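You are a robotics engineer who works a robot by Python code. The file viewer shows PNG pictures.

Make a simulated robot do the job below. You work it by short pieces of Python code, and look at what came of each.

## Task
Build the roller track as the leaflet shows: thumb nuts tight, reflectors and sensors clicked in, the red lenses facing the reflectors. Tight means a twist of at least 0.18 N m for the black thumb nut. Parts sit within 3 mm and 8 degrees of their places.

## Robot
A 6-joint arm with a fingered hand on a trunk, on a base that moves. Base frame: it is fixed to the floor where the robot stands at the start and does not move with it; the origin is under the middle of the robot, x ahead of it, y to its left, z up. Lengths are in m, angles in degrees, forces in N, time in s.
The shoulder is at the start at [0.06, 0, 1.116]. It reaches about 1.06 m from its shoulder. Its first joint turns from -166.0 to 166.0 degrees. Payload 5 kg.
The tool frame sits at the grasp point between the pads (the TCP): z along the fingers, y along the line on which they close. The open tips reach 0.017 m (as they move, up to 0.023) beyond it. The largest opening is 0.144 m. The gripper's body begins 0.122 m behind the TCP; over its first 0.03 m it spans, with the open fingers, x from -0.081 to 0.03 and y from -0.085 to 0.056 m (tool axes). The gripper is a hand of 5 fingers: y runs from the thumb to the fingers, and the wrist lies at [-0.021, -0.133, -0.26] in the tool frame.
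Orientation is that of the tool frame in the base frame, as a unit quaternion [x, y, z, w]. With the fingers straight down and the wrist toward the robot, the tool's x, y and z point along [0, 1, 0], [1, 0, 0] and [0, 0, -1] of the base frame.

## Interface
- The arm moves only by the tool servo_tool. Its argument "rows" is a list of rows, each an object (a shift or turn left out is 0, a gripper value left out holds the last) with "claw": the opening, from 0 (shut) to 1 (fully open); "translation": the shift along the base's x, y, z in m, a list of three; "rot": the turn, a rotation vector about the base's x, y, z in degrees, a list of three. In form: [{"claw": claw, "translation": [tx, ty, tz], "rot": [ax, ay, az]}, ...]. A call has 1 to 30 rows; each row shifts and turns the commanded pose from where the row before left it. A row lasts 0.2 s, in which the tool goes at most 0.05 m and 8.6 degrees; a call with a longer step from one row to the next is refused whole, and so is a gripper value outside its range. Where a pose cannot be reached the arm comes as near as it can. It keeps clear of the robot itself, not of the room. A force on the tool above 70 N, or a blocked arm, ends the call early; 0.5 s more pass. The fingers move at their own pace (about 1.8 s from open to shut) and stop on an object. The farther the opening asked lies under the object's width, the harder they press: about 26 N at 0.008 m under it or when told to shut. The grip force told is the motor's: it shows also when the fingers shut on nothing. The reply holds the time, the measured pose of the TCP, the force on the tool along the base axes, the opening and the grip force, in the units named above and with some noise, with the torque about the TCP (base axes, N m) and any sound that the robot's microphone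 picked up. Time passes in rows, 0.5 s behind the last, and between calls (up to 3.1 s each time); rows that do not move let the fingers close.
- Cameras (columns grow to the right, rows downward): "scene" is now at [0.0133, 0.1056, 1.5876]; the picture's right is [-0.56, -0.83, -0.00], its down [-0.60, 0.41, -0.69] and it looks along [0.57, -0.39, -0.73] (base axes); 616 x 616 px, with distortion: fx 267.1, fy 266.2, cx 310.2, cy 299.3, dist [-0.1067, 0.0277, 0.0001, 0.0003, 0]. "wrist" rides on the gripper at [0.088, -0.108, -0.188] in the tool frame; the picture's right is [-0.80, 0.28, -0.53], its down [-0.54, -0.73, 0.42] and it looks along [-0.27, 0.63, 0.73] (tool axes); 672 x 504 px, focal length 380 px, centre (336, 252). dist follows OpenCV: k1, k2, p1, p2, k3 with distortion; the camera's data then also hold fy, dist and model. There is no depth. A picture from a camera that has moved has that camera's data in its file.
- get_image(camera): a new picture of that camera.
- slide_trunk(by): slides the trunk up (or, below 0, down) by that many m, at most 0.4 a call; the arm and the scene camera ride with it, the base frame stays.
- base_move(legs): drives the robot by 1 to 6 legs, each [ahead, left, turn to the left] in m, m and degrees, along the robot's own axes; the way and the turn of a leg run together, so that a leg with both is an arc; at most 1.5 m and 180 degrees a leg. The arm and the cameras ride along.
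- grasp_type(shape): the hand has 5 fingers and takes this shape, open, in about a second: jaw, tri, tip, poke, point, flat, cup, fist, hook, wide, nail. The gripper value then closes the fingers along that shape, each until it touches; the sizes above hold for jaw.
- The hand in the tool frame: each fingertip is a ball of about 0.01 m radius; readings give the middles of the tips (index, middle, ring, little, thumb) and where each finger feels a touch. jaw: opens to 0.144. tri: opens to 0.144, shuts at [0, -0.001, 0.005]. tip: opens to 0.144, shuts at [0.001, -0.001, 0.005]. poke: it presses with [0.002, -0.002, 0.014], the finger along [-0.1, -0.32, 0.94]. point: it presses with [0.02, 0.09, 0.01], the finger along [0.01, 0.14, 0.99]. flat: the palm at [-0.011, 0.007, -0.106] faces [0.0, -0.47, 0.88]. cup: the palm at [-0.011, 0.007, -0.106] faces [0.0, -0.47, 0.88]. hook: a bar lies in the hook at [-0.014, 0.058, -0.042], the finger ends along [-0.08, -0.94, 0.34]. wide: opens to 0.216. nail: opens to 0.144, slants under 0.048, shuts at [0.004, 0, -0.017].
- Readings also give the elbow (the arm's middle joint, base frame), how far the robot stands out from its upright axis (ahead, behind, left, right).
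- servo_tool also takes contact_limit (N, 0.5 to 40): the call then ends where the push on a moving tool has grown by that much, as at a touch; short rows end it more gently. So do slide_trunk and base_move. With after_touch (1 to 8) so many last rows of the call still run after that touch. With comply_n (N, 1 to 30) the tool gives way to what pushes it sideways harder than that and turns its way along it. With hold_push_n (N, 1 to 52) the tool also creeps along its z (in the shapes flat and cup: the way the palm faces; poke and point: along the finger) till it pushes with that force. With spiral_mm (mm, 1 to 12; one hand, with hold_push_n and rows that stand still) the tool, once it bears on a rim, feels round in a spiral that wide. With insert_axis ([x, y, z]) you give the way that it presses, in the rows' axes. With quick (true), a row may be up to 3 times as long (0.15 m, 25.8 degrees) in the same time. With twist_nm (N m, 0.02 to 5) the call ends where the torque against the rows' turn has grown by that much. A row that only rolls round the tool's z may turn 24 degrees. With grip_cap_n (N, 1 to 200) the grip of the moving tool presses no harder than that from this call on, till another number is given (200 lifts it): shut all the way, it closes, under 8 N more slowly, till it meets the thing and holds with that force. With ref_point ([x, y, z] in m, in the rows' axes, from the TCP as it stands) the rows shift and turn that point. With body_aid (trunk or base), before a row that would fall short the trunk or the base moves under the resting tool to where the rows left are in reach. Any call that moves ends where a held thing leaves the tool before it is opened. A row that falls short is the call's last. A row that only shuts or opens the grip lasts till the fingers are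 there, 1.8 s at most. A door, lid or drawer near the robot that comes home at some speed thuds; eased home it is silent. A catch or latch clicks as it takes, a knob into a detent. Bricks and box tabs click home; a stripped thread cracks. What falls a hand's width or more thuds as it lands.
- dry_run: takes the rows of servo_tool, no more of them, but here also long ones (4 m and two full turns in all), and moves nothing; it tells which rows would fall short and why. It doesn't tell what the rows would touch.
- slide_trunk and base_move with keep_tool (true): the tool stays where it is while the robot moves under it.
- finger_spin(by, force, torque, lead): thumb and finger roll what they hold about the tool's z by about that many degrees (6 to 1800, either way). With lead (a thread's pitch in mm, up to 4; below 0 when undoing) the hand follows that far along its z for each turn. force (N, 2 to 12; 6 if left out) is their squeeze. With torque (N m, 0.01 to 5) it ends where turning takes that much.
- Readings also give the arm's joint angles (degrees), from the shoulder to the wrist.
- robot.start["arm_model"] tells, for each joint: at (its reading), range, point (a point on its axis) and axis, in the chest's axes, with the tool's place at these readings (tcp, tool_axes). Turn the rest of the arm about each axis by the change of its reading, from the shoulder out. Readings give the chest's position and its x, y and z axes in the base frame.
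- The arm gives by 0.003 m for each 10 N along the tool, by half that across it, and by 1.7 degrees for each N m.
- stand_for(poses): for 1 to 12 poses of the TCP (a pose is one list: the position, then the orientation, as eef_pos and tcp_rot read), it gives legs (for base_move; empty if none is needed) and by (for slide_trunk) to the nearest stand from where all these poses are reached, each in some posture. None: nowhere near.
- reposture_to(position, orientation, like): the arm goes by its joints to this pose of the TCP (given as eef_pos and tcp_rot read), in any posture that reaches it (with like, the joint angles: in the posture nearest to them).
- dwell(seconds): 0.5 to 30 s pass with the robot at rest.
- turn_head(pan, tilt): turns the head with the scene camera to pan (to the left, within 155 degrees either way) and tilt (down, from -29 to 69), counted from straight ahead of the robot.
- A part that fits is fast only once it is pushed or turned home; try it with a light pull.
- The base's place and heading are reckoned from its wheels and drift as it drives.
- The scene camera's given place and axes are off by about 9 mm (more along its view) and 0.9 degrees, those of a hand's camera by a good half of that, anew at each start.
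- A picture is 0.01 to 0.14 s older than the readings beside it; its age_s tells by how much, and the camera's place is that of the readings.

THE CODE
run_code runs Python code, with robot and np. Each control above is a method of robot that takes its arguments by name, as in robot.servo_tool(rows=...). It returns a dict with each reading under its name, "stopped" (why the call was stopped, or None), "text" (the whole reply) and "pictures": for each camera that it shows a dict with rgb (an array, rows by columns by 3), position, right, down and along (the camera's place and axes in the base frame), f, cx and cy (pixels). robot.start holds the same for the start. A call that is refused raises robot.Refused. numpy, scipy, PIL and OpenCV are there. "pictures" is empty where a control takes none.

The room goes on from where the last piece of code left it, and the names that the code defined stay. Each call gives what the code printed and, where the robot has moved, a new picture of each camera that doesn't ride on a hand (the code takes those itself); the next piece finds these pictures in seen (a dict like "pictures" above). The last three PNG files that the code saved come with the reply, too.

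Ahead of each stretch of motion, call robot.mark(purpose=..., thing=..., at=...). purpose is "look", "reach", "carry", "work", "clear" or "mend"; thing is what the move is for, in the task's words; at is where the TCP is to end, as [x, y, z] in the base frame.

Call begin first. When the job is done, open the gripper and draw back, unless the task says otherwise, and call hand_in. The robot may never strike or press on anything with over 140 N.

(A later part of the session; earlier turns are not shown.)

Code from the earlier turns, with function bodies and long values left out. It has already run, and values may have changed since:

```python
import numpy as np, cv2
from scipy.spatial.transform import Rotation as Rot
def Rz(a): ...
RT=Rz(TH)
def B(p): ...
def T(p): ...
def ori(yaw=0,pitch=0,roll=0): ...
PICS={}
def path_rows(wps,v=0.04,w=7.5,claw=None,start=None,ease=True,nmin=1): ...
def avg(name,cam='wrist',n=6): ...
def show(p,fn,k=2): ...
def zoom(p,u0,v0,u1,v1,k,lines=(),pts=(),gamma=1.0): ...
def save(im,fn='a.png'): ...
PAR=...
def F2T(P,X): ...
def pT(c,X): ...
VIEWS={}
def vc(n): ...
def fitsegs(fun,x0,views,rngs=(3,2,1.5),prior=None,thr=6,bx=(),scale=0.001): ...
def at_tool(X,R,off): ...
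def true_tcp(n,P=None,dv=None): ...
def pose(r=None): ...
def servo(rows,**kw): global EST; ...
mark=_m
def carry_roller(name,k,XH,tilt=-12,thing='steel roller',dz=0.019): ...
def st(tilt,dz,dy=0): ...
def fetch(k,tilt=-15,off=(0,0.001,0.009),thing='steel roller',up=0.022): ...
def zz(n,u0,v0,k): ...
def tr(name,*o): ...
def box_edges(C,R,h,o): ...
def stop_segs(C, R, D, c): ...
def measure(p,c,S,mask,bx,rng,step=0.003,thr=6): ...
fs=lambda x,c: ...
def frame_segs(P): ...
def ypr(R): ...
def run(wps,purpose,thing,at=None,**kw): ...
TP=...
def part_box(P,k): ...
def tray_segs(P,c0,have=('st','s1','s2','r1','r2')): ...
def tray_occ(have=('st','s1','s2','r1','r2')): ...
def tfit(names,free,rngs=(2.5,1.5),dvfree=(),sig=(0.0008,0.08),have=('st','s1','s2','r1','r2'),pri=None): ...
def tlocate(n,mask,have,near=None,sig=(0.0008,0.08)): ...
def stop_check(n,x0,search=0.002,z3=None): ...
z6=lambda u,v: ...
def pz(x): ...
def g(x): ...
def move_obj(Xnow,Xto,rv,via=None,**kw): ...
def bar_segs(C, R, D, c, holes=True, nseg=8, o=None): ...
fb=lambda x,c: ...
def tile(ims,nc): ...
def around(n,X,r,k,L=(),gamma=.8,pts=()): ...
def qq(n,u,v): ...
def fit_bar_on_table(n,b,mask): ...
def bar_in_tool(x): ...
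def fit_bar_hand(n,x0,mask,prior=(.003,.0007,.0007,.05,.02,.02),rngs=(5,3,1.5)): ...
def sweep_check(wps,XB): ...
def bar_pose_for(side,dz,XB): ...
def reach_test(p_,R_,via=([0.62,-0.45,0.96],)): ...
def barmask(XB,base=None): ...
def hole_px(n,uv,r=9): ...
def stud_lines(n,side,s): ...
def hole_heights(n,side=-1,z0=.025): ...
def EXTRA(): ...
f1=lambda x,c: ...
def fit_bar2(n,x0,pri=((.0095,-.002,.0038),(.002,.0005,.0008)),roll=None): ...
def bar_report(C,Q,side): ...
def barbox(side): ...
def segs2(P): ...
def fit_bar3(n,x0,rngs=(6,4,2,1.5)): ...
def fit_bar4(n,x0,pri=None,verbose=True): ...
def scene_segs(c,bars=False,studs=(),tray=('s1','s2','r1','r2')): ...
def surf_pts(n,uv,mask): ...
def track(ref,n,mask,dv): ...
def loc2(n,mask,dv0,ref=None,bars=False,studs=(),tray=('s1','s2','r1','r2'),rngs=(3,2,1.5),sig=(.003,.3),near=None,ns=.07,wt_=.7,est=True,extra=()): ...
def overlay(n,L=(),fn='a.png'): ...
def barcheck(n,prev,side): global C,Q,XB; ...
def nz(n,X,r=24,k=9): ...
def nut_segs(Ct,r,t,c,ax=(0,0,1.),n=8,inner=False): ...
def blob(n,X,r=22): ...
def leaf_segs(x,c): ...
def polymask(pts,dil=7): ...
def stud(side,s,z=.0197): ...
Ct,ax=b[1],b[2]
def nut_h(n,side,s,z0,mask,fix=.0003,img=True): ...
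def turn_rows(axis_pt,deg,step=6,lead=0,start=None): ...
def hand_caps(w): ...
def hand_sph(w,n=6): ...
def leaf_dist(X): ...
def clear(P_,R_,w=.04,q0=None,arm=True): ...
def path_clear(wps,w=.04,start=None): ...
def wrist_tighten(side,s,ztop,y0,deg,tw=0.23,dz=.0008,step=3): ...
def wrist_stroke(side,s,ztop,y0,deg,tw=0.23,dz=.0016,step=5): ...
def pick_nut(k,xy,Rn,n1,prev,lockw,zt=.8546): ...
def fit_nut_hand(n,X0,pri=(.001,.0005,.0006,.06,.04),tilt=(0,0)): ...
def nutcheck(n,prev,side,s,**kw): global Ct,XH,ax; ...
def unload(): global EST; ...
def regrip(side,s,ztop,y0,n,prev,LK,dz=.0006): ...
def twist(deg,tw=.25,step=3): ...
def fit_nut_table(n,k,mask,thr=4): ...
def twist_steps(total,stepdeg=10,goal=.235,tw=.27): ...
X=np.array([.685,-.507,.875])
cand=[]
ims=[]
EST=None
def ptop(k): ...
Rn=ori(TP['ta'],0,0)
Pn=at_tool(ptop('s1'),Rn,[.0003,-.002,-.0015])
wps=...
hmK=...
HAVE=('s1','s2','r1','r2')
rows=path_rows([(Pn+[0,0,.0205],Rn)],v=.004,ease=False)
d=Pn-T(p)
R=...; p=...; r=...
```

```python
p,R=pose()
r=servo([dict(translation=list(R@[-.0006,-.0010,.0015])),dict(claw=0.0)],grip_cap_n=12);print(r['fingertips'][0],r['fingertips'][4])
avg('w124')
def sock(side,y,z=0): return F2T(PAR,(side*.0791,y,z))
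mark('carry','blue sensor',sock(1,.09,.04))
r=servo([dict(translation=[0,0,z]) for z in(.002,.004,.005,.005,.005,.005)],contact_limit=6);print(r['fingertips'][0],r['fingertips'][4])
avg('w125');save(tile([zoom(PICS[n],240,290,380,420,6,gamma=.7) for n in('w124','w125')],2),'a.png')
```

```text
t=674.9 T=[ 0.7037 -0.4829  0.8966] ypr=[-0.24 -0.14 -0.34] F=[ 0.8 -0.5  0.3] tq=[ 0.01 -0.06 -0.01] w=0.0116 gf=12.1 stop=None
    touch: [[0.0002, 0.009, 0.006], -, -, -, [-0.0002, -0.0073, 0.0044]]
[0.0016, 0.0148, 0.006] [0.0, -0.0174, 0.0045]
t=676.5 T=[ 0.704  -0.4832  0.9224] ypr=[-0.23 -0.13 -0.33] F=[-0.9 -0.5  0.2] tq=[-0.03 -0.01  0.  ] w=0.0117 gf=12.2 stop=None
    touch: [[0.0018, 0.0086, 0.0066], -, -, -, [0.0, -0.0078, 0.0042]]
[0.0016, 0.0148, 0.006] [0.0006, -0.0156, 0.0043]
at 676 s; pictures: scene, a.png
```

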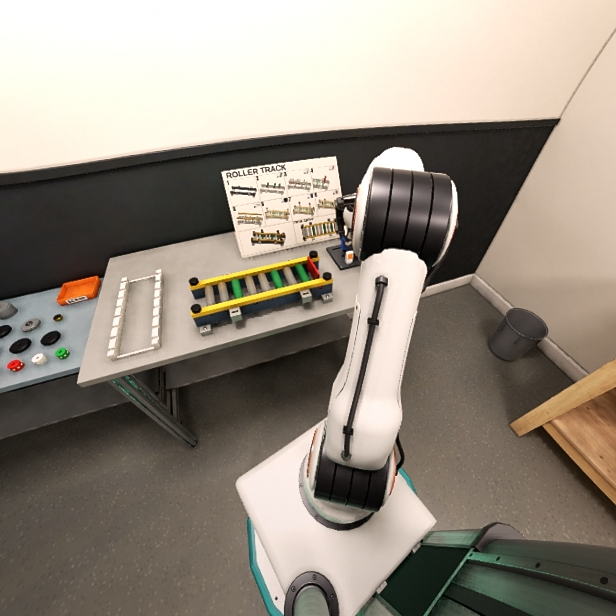

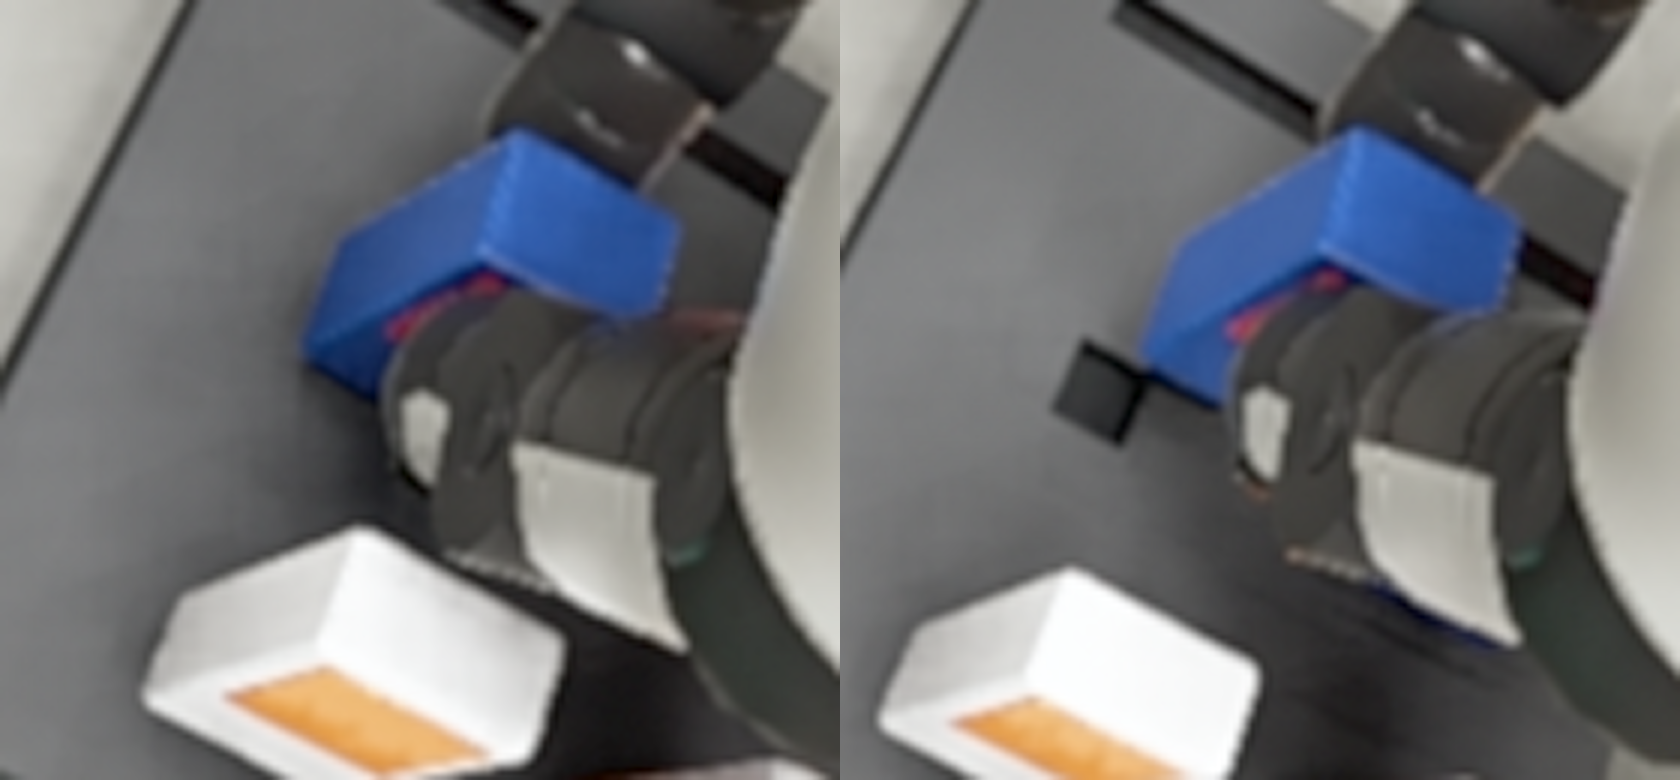

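```python
hmG2=polymask([(1344,455),(1200,400),(980,295),(910,298),(865,340),(760,430),(685,530),(640,615),(668,630),(700,645),(745,640),(720,680),(690,684),(665,676),(640,674),(615,690),(603,715),(606,765),(700,805),(780,845),(830,830),(1055,745),(1130,880),(1220,1008),(1344,1008)],3)
hmH=hmG2|polymask([(560,690),(590,645),(655,610),(720,650),(720,700),(610,730)],9)
PD=dict(s=np.array([.0076,.01085,.0202]),r=np.array([.00606,.01195,.0202]))
R0T=np.array([[0,1,0],[1,0,0],[0,0,-1.]])   # part axes (x ahead,y left,z up) in the tool frame
def part_pose(n,x):
    p,R=true_tcp(n);return p+R@x[:3],R@Rot.from_rotvec(x[3:6]).as_matrix()@R0T
def part_segs(Ct,Q_,h,c,o=None):
    out=[]
    for a,b in box_edges(Ct-Q_[:,2]*h[2],Q_,h,T(c['position']) if o is None else o):
        k=3 if np.linalg.norm(b-a)>.03 else 1
        out+=[(a+(b-a)*i/k,a+(b-a)*(i+1)/k) for i in range(k)]
    return np.array(out)
def fit_part(n,t,x0,pri=(.0015,.0005,.001,.03,.04,.03),mask=None,rngs=(3,2,1.5),h=None):
    h=PD[t] if h is None else h
    f=lambda x,c:part_segs(*part_pose(n,x),h,c)
    x,e,m,Ms=fitsegs(f,x0,[(n,hmG2 if mask is None else mask)],rngs=rngs,thr=5,prior=list(pri));Ct,Q_=part_pose(n,x)
    print(n,'part in tool',(x[:3]*1000).round(1),np.degrees(x[3:]).round(1),round(e,2),m,'world rot',np.degrees(Rot.from_matrix(Q_@Rz(PAR['fa']).T).as_rotvec()).round(1))
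    return x,Ct,Q_,zoom(PICS[n],265,295,365,380,8,[pT(vc(n),s) for s in f(x,vc(n))],[Ms[0]['m']],gamma=.7)
HAVE=('s2','r1','r2')
loc2('w124',hmH,VIEWS['w123']['dv'],bars=True,tray=HAVE,near=ptop('s1'),ns=.05,ref='w123',est=False)
loc2('w125',hmH,VIEWS['w124']['dv'],bars=True,tray=HAVE,near=ptop('s1'),ns=.05,ref='w124')
x0=np.r_[.0002,-.0003,-.0021,0,0,0]
a=fit_part('w124','s',x0);b=fit_part('w125','s',a[0])
def hole_segs(x,c): 
    q4=[np.array([x[0],x[1],TP['tz']])+Rz(TP['ta'])@[u*x[2],v*x[3],0] for u,v in((1,1),(1,-1),(-1,-1),(-1,1))];return np.array([(q4[i],q4[(i+1)%4]) for i in range(4)])
xh,e,m,Ms=fitsegs(hole_segs,[TP['s1x'],TP['s1y'],.0055,.0055],[('w125',hmG2)],rngs=(2.5,1.5),thr=3);print('hole',xh,e,m)
print('peg axis at tray top (w124)',a[1]-a[2][:,2]*(a[1][2]-TP['tz']),'top',a[1])
save(tile([a[3],b[3]],2),'a.png');save(around('w125',[*xh[:2],TP['tz']],22,14,[pT(vc('w125'),s) for s in hole_segs(xh,0)],gamma=.5),'b.png')
```

```text
w124 dv mm [ 1.9  0.4 -0.2] deg [-0.03  0.14 -0.06] res 0.56 217 klt 192 0.06
w125 dv mm [ 1.8 -0.1  0.5] deg [-0.1   0.15 -0.11] res 0.56 233 klt 193 0.1
w124 part in tool [-0.2 -0.4 -2.3] [ 1.  -0.5 -2.1] 0.3 40 world rot [-0.8  1.   2.4]
w125 part in tool [ 0.1 -0.3 -2.7] [ 2.2 -0.3 -2.7] 0.24 34 world rot [-0.7  2.2  2.9]
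hole [ 0.7033 -0.4825  0.0053  0.0054] 0.05877114205013578 12
peg axis at tray top (w124) [ 0.7038 -0.4836  0.8519] top [ 0.7046 -0.4829  0.8985]
at 676 s; pictures: a.png, b.png
```

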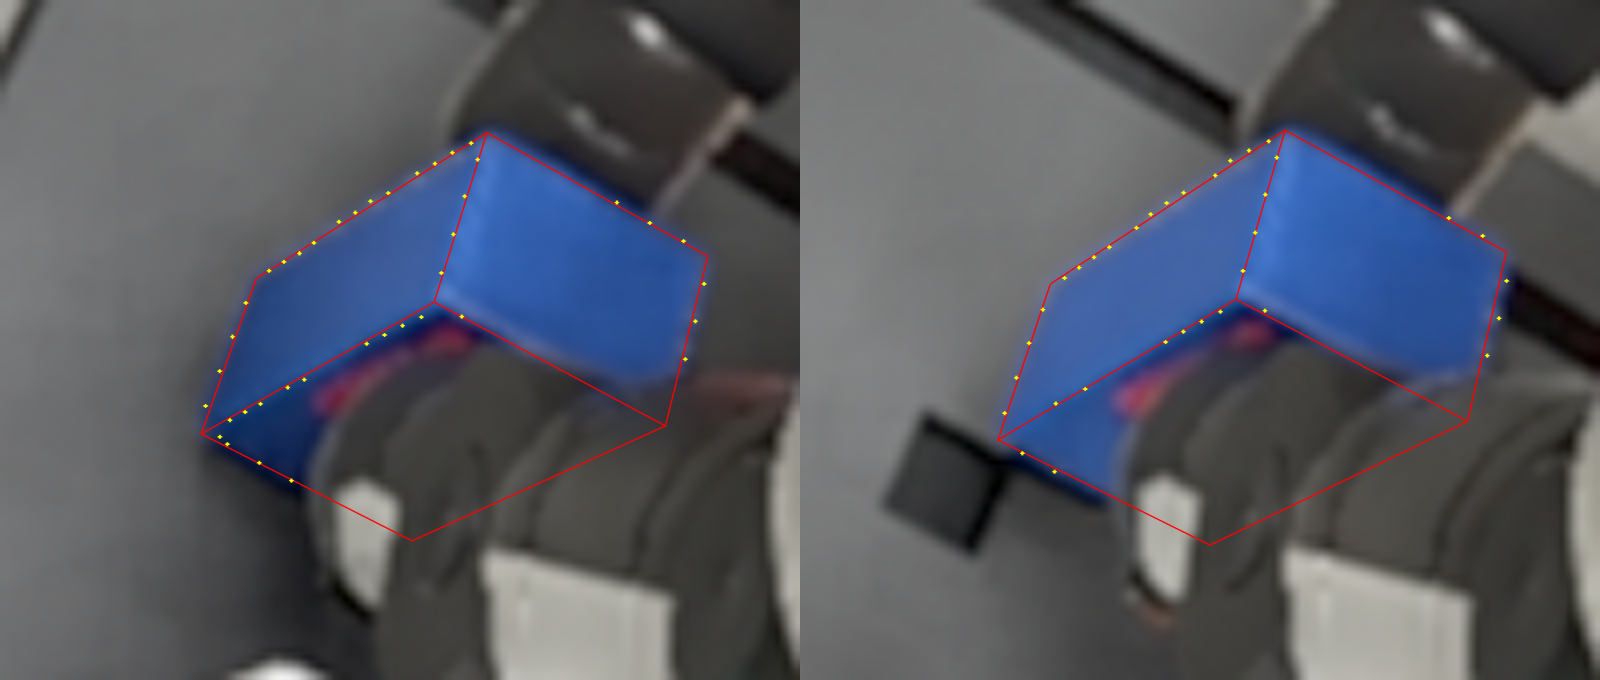

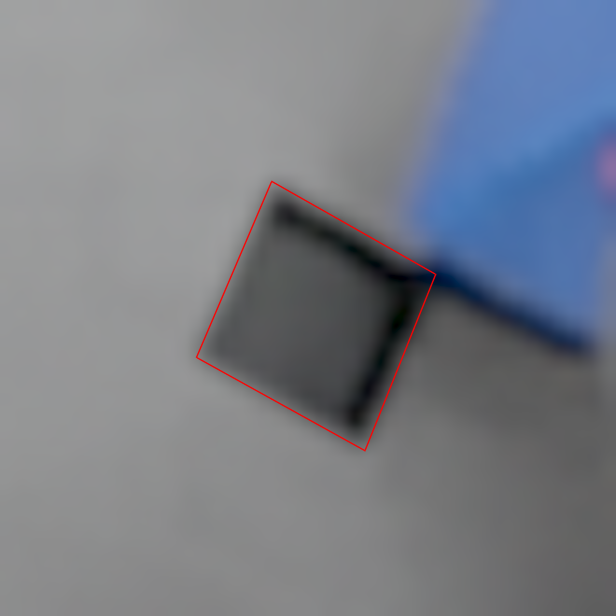

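```python
XP=b[0].copy()
def hand_for(Xtop,XP):
    Qp=Rot.from_rotvec(XP[3:6]).as_matrix()@R0T;R=Rz(PAR['fa'])@Qp.T;return np.array(Xtop)-R@XP[:3],RT@R
PEG=.014
Pt,Rt=hand_for(sock(1,.09,.0404+PEG+.007),XP);print(Pt,ypr(Rt))
p,R=pose();p=T(p)
wps=[(p+[0,.004,.03],R),(np.array([.700,-.39,.978]),Rt),(Pt+[.006,-.05,.014],Rt),(Pt+[0,-.004,.006],Rt),(Pt,Rt)]
r=run(wps,'carry','blue sensor',Pt-[0,0,PEG+.007],v=.036,still=1);print(r['fingertips'][0],r['fingertips'][4])
def partcheck(n,prev,side,y,t,**kw):
    global XP,Ct,Qp
    avg(n);loc2(n,hmH,VIEWS[prev]['dv'] if isinstance(prev,str) else prev,bars=True,rngs=(4,2.5,1.5),near=sock(side,y),extra=DONE,**kw)
    XP,Ct,Qp,im=fit_part(n,t,XP,pri=(.0015,.0005,.0006,.03,.04,.03));c=vc(n)
    e=(Ct-Qp[:,2]*(.0404+PEG)-sock(side,y))@Rz(PAR['fa']);print('peg end - socket mouth mm',(e*1000).round(1),'body bottom above socket',round((Ct[2]-.0404-PAR['fz'])*1000,1))
    hx,hy=((.005,.005) if t=='s' else (.003,.008))
    L=[(pT(c,s),(0,255,255)) for s in box_edges(Ct-Qp[:,2]*(.0404+PEG/2),Qp,np.array([hx,hy,PEG/2]),T(c['position']))]
    hx,hy=(PAR['hbx'],PAR['hby']) if side>0 else (PAR['hfx'],PAR['hfy'])
    L+=[(pT(c,[sock(side,y)+Rz(PAR['fa'])@[u*hx,v*hy,0] for u,v in((1,1),(1,-1),(-1,-1),(-1,1),(1,1))]),(255,255,0))]
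    save(tile([im,zoom(PICS[n],255,315,335,400,8,gamma=.7),zoom(PICS[n],255,315,335,400,8,L,gamma=.7)],3),'a.png');return e
DONE=[(stud(sd,s,.0137)-[.014,.014,0],stud(sd,s,.031)+[.014,.014,0]) for sd in(-1,1) for s in(-1,1)]
e=partcheck('w126',[.0015,0,.0005,0,.2,.1],1,.09,'s',tray=None);overlay('w126',fn='b.png')
```

```text
[ 0.6869 -0.0776  0.9587] [-3.2331 -2.183   0.3489]
t=680.4 T=[ 0.6852 -0.0779  0.957 ] ypr=[-3.02 -2.62  0.44] F=[ 1.1 -0.   0. ] tq=[-0.01  0.06  0.02] w=0.0117 gf=11.5 stop=None
    touch: [[0.0005, 0.008, 0.0065], -, -, -, [-0.0003, -0.008, 0.0036]]
[0.0016, 0.0148, 0.006] [0.0006, -0.0156, 0.0043]
w126 dv mm [1.5 1.1 0.7] deg [-0.    0.03  0.06] res 0.16 343 klt 0 
w126 part in tool [ 0.3 -0.2 -2.6] [ 2.9 -0.6 -1. ] 0.32 39 world rot [-0.2  0.3 -1.4]
peg end - socket mouth mm [-0.4  0.9  5.8] body bottom above socket 19.8
at 680 s; pictures: scene, b.png
```

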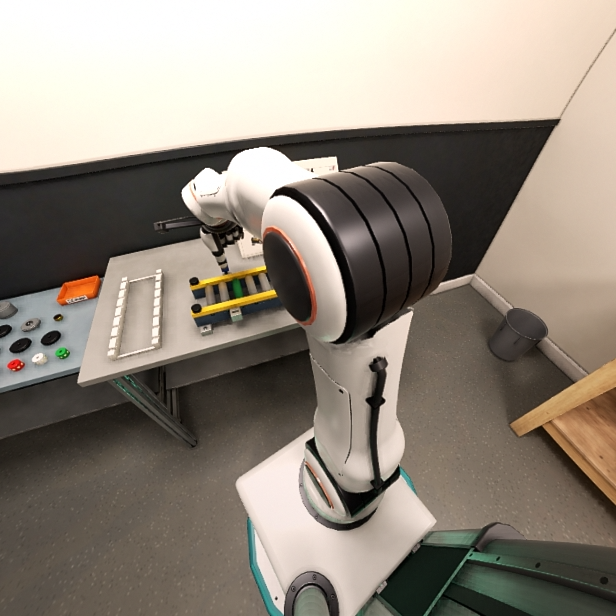

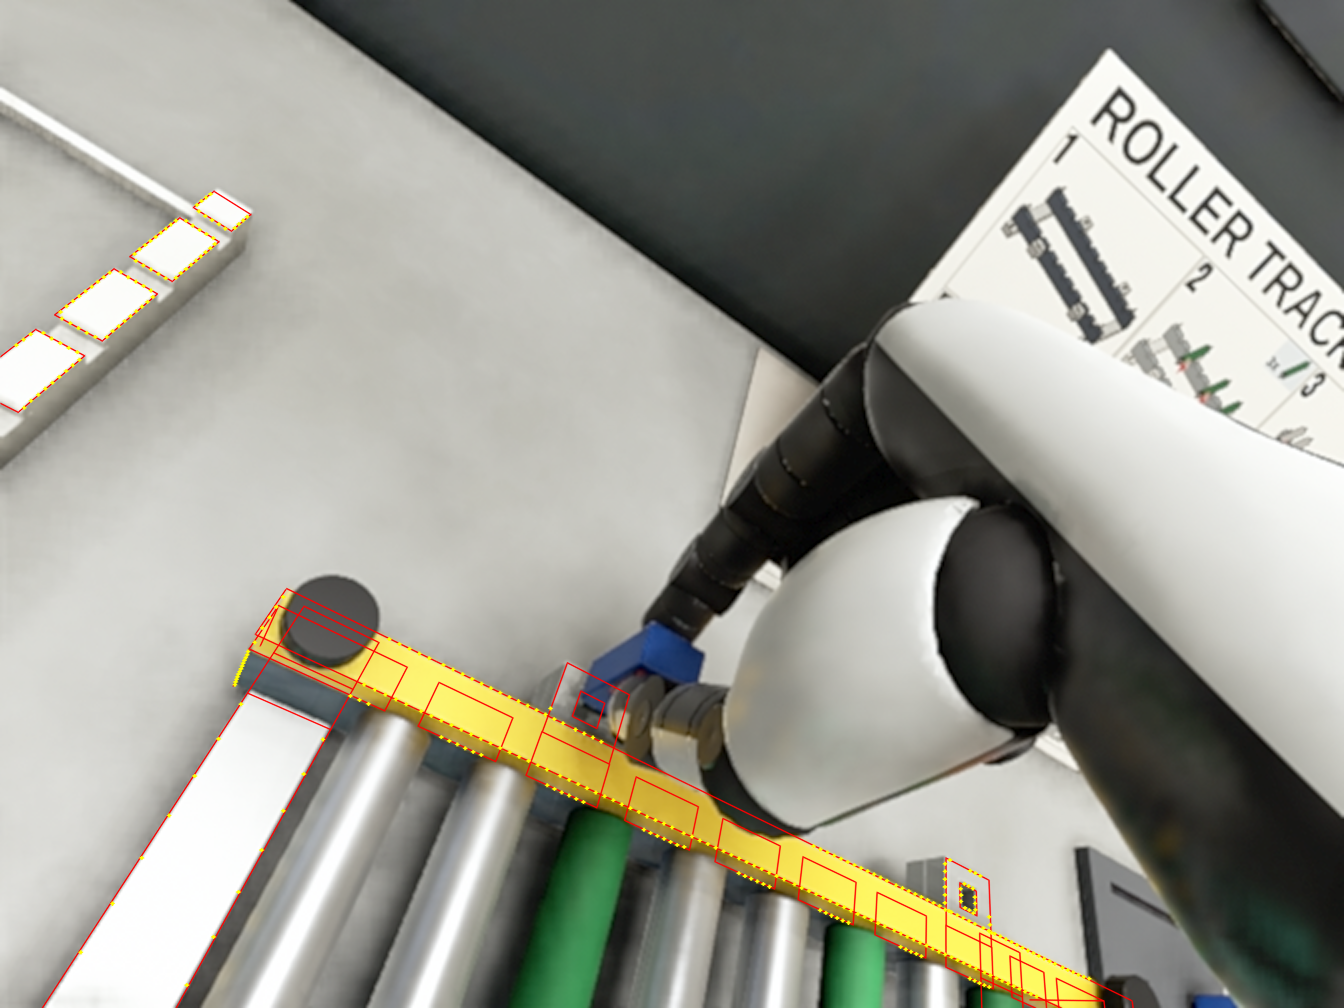

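```python
def pegview(n,side,y,t,im=None):
    c=vc(n);hx,hy=((.005,.005) if t=='s' else (.003,.008))
    L=[(pT(c,s),(0,255,255)) for s in box_edges(Ct-Qp[:,2]*(.0404+PEG/2),Qp,np.array([hx,hy,PEG/2]),T(c['position']))]+[pT(c,s) for s in part_segs(Ct,Qp,PD[t],c)]
    hx,hy=(PAR['hbx'],PAR['hby']) if side>0 else (PAR['hfx'],PAR['hfy'])
    L+=[(pT(c,[sock(side,y)+Rz(PAR['fa'])@[u*hx,v*hy,0] for u,v in((1,1),(1,-1),(-1,-1),(-1,1),(1,1))]),(255,255,0))]
    save(tile([zoom(PICS[n],262,300,360,385,9,gamma=.6),zoom(PICS[n],262,300,360,385,9,L,gamma=.6)],2),'a.png')
def partcheck(n,prev,side,y,t,**kw):
    global XP,Ct,Qp
    avg(n);loc2(n,hmH,VIEWS[prev]['dv'] if isinstance(prev,str) else prev,bars=True,rngs=(4,2.5,1.5),near=sock(side,y),extra=DONE,**kw)
    XP,Ct,Qp,im=fit_part(n,t,XP,pri=(.0015,.0005,.0006,.03,.04,.03))
    e=(Ct-Qp[:,2]*(.0404+PEG)-sock(side,y))@Rz(PAR['fa']);print('peg end - socket mouth mm',(e*1000).round(1),'body bottom above socket',round((Ct[2]-.0404-PAR['fz'])*1000,1))
    pegview(n,side,y,t);return e
pegview('w126',1,.09,'s')
```

```text
at 680 s; pictures: a.png
```

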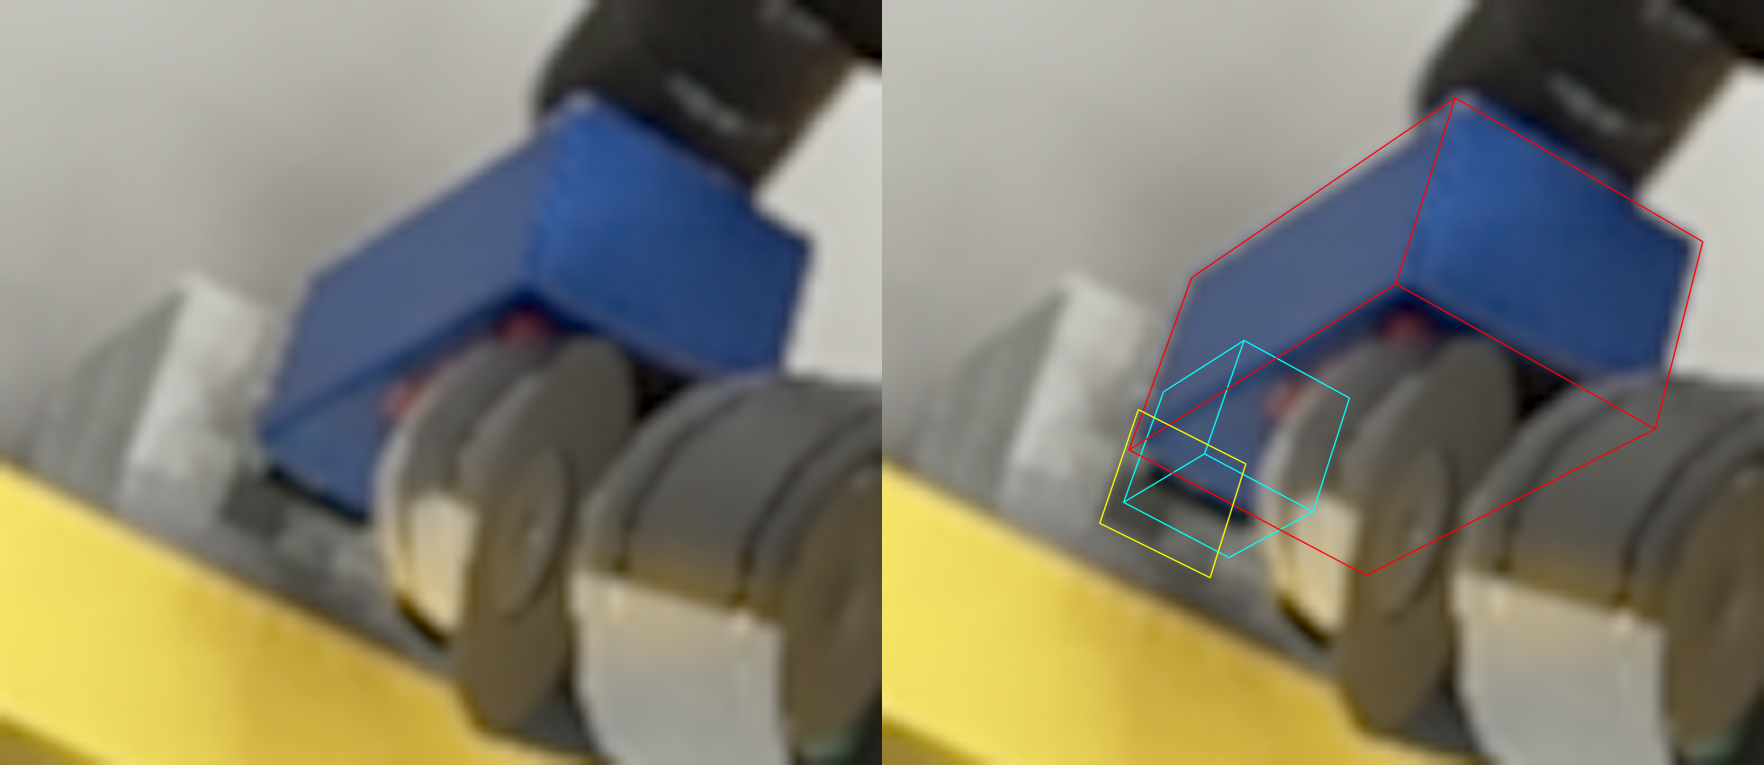

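```python
PEG=.0105;BI=np.array([.0005,-.001,0])
e=(Ct-Qp[:,2]*(.0404+PEG)-sock(1,.09))-BI;print(e)
rows=[dict(translation=list(B([-e[0],-e[1],-.003])),rot=[0,0,.5]),dict(translation=[0,0,-.003])]+[dict(translation=[0,0,-.0015]) for _ in range(8)]
r=servo(rows,contact_limit=2.5)
e=partcheck('w127','w126',1,.09,'s',tray=None,ref='w126')
```

```text
[-0.0009  0.0019  0.0093]
t=682.9 T=[ 0.6867 -0.0784  0.9402] ypr=[-2.97 -2.67  0.32] F=[-0.4 -0.8 -0.7] tq=[ 0.05  0.04 -0.01] w=0.0112 gf=12.4 stop=None
    touch: [[0.0008, 0.0084, 0.0054], -, -, -, [0.0012, -0.008, 0.0035]]
w127 dv mm [ 1.4 -0.6  0.1] deg [ 0.12  0.09 -0.01] res 0.17 328 klt 49 0.06
w127 part in tool [ 0.5 -0.2 -2.5] [ 2.4 -0.2  1. ] 0.34 40 world rot [ 0.2 -0.2 -3.4]
peg end - socket mouth mm [ 1.2 -0.3 -8.4] body bottom above socket 2.1
at 683 s; pictures: scene, a.png
```

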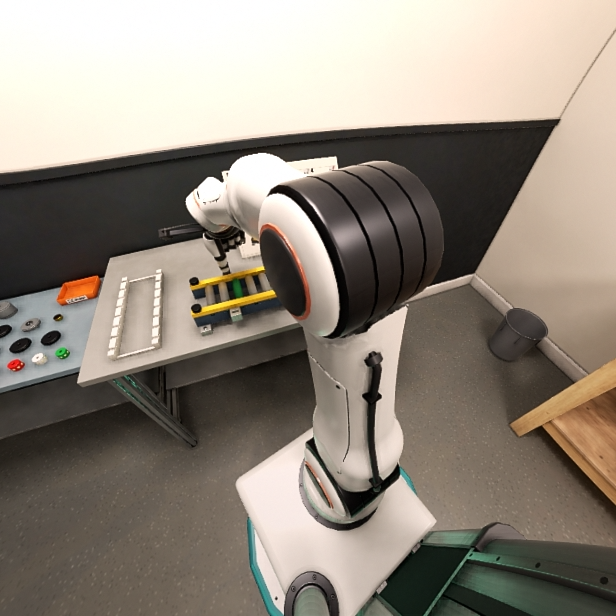

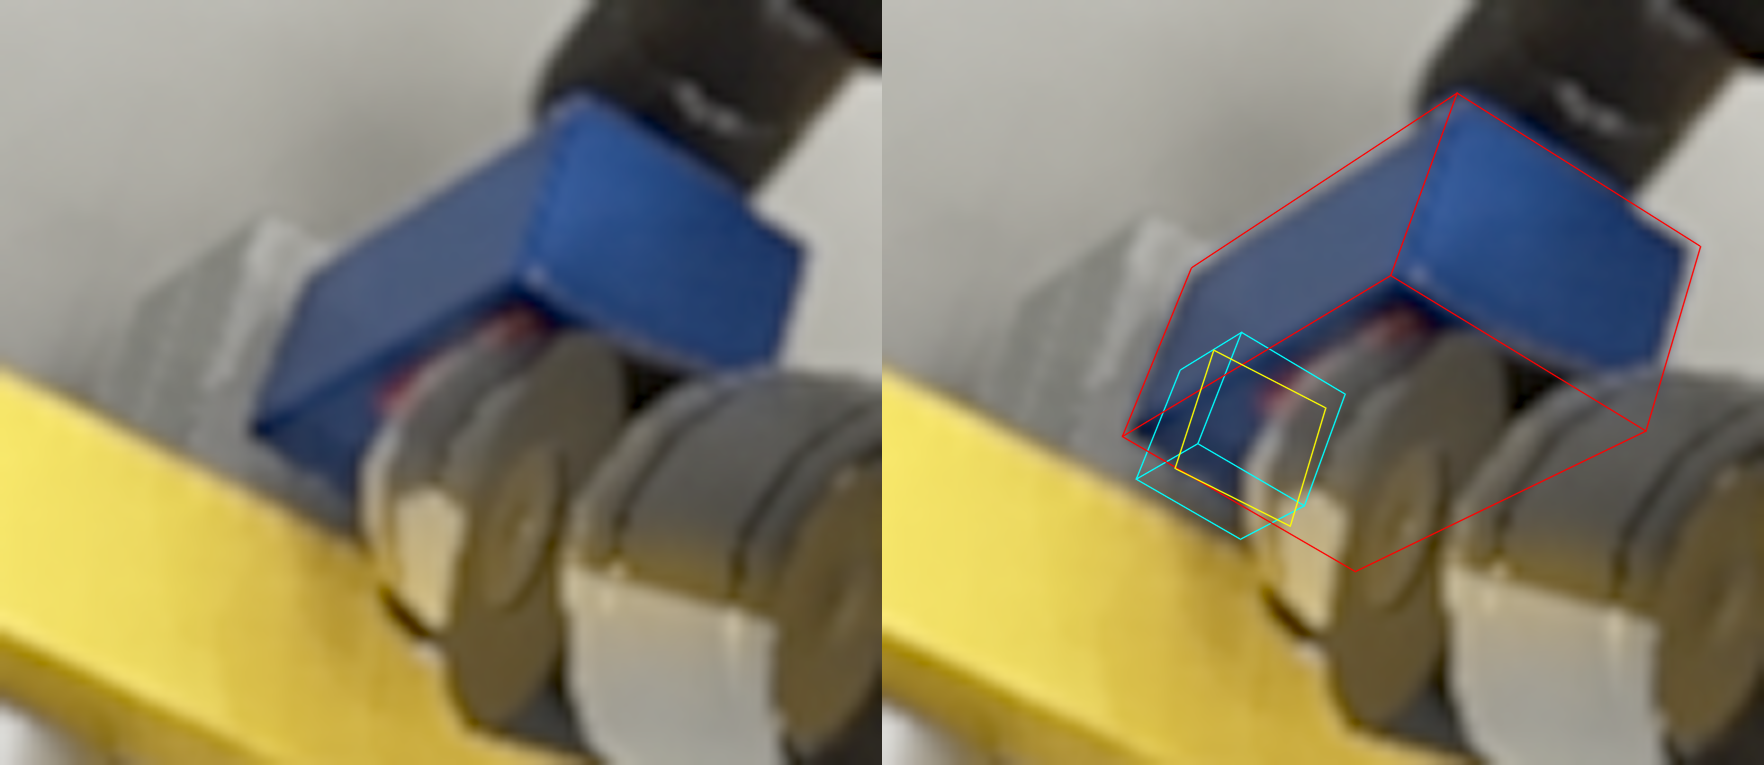

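```python
mark('work','blue sensor',T(pose()[0])-[0,0,.003])
rows=[dict(translation=[0,0,0],rot=[0,0,1.8])]+[dict(translation=[0,0,-.0012]) for _ in range(8)]
r=servo(rows,contact_limit=15,grip_cap_n=20);print(r['text'])
e=partcheck('w128','w127',1,.09,'s',tray=None,ref='w127')
```

```text
t=684.9 T=[ 0.6865 -0.0788  0.9379] ypr=[-0.67 -2.79  0.34] F=[-2.6  3.5 12.9] tq=[0.02 0.06 0.01] w=0.0104 gf=20.2 stop=None
    touch: [[0.0008, 0.0081, 0.0052], -, -, -, [0.0009, -0.0083, 0.004]] | heard: snap
t: 684.9
eef_pos: [0.647, -0.2431, 0.9378]
tcp_rot: [0.793, 0.609, 0.016, 0.017]
contact_force: [-1.7, 4.0, 12.9]
torque: [0.03, 0.05, 0.01]
grip_width: 0.0104
grasp_force: 20.2
shape: tip
fingertips: [[0.0016, 0.0148, 0.006], [-0.0119, -0.0032, -0.0826], [-0.0362, -0.0056, -0.0933], [-0.053, -0.008, -0.1006], [0.0008, -0.0159, 0.0052]]
touch: [[0.0008, 0.0081, 0.0052], -, -, -, [0.0009, -0.0083, 0.004]]
joint angles: [2.8, 5.3, 0.0, 109.0, -24.2, 31.8, 15.7]
elbow: [0.1118, -0.2075, 1.3266]
joints allow a turn about the tool's z of: [130.0, 0.0]
trunk travel left (down, up): [-0.385, 0.205]
robot x, y, heading: [-0.0165, -0.2061, -0.2]
stands out: [0.722, 0.319, 0.319, 0.319]
chest position: [-0.0219, -0.2037, 0.9752]
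chest axes: [[1.0, -0.0022, -0.0002], [0.0022, 1.0, -0.0006], [0.0002, 0.0006, 1.0]]
head pan, tilt: [-34.3, 46.6]
heard: snap
w128 dv mm [1.4 0.1 0. ] deg [0.04 0.05 0.05] res 0.16 312 klt 57 0.05
w128 part in tool [ 0.4 -0.1 -2.5] [ 2.9 -0.5  1.7] 0.3 36 world rot [-0.1  0.2 -1.7]
peg end - socket mouth mm [  1.   -0.6 -10.6] body bottom above socket -0.1
at 685 s; pictures: scene, a.png
```

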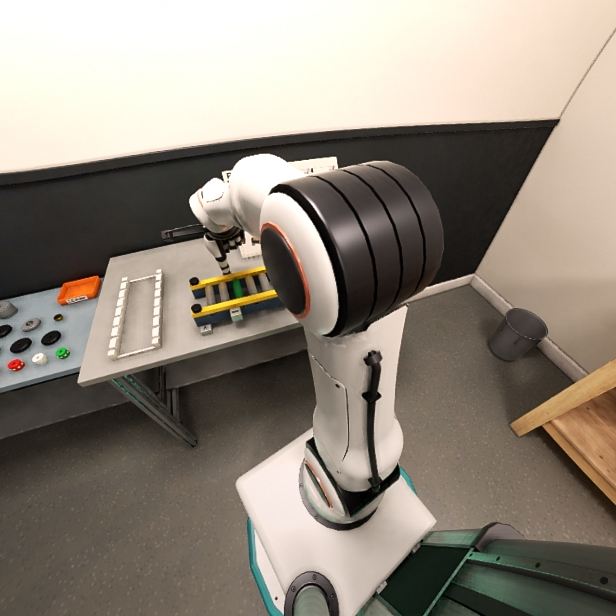

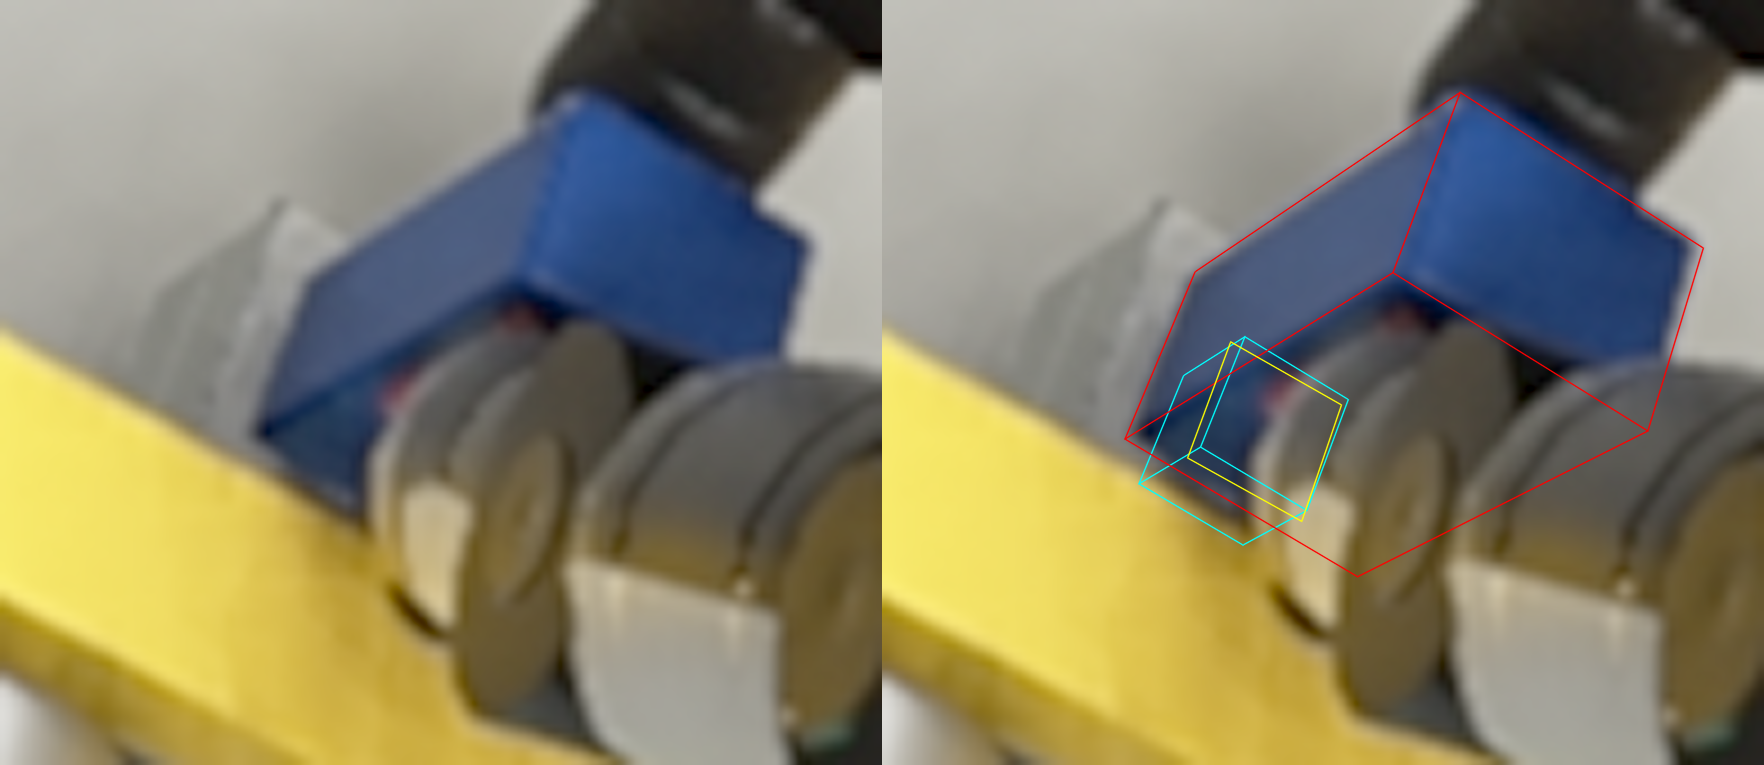

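```python
r=servo([dict(translation=[0,0,z]) for z in(.004,.003,.002)]+[dict(translation=[0,0,0]) for _ in range(3)])
e=partcheck('w129','w128',1,.09,'s',tray=None,ref='w128')
```

```text
t=686.2 T=[ 0.6882 -0.0782  0.9386] ypr=[-0.79 -2.41  0.26] F=[-0.8  1.6 -2.3] tq=[-0.02  0.01  0.  ] w=0.0099 gf=19.4 stop=None
    mean force: [-0.46, 1.71, -2.05] | touch: [[0.0011, 0.0085, 0.0052], -, -, -, [0.0011, -0.0075, 0.004]]
w129 dv mm [-0.2 -0.3 -0. ] deg [0.03 0.02 0.08] res 0.17 315 klt 59 0.04
w129 part in tool [ 0.4 -0.3 -2.4] [ 3.2 -0.4  1.7] 0.3 37 world rot [-0.1  0.8 -1.8]
peg end - socket mouth mm [  0.4  -0.4 -10. ] body bottom above socket 0.5
at 686 s; pictures: scene, a.png
```

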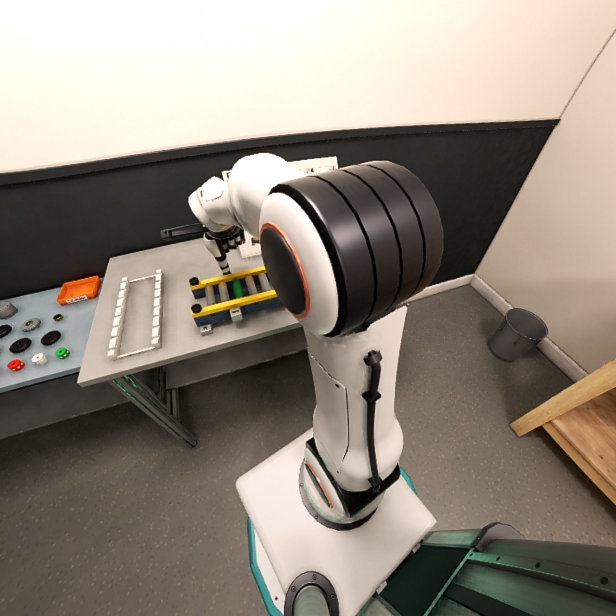

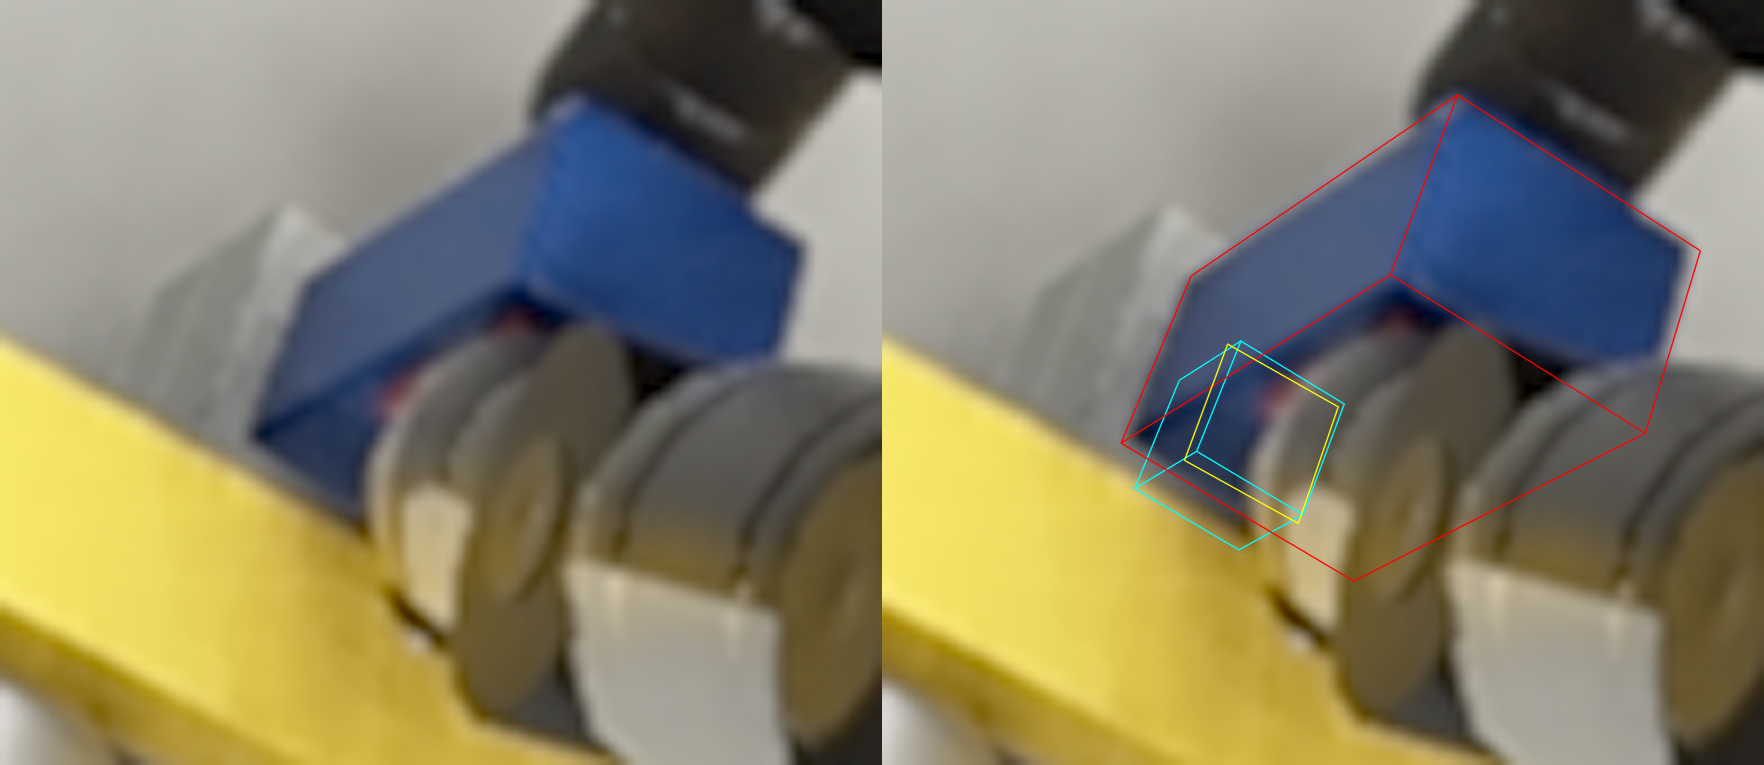

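```python
def go_tray(k,claw,yoff,via,n1,HAVE,zoff=-.0025):
    global EST,Pn,Rn
    unload();p,R=pose();p=T(p)
    Rn=ori(TP['ta'],0,0);Pn=at_tool(ptop(k),Rn,[.0003,yoff,zoff])
    wps=[(p+[0,0,.026],R)]+[(np.array(v_),Rn) for v_ in via]+[(Pn+[0,.02,.05],Rn),(Pn+[0,.002,.033],Rn),(Pn+[0,0,.024],Rn)]
    mark('clear','blue sensor' if k!='r2' else 'white reflector',p+[0,0,.025])
    r=servo([dict(claw=claw),dict(translation=[0,0,.0005])])
    r=run(wps,'reach','blue sensor' if k[0]=='s' else 'white reflector',Pn,v=.04,still=1)
    avg(n1);loc2(n1,hmK,[.0015,0,.0005,0,.15,0],bars=True,tray=HAVE,near=ptop(k),ns=.05,rngs=(4,2.5,1.5),extra=DONE);overlay(n1,fn='b.png')
    d=Pn-T(pose()[0]);print('to grasp',d);return d
DONE+=[(sock(1,.09)-[.009,.012,0],sock(1,.09)+[.009,.012,.041])]
d=go_tray('s2',.125,-.002,[(.695,-.14,.972),(.70,-.36,.968)],'w130',('s2','r1','r2'))
```

```text
t=687.7 T=[ 0.6874 -0.079   0.9403] ypr=[-0.79 -2.49  0.25] F=[-0.   0.1 -0.4] tq=[ 0.   -0.01  0.01] w=0.0171 gf=0.1 stop=None
t=692.0 T=[ 0.7031 -0.533   0.9213] ypr=[-0.75 -0.26  0.08] F=[0.5 0.4 0. ] tq=[ 0.02 -0.04  0.  ] w=0.017 gf=0.0 stop=None
w130 dv mm [ 1.7 -0.8  0.6] deg [0.14 0.08 0.03] res 0.48 226 klt 0 
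to grasp [ 0.0006  0.0002 -0.0255]
at 692 s; pictures: scene, b.png
```

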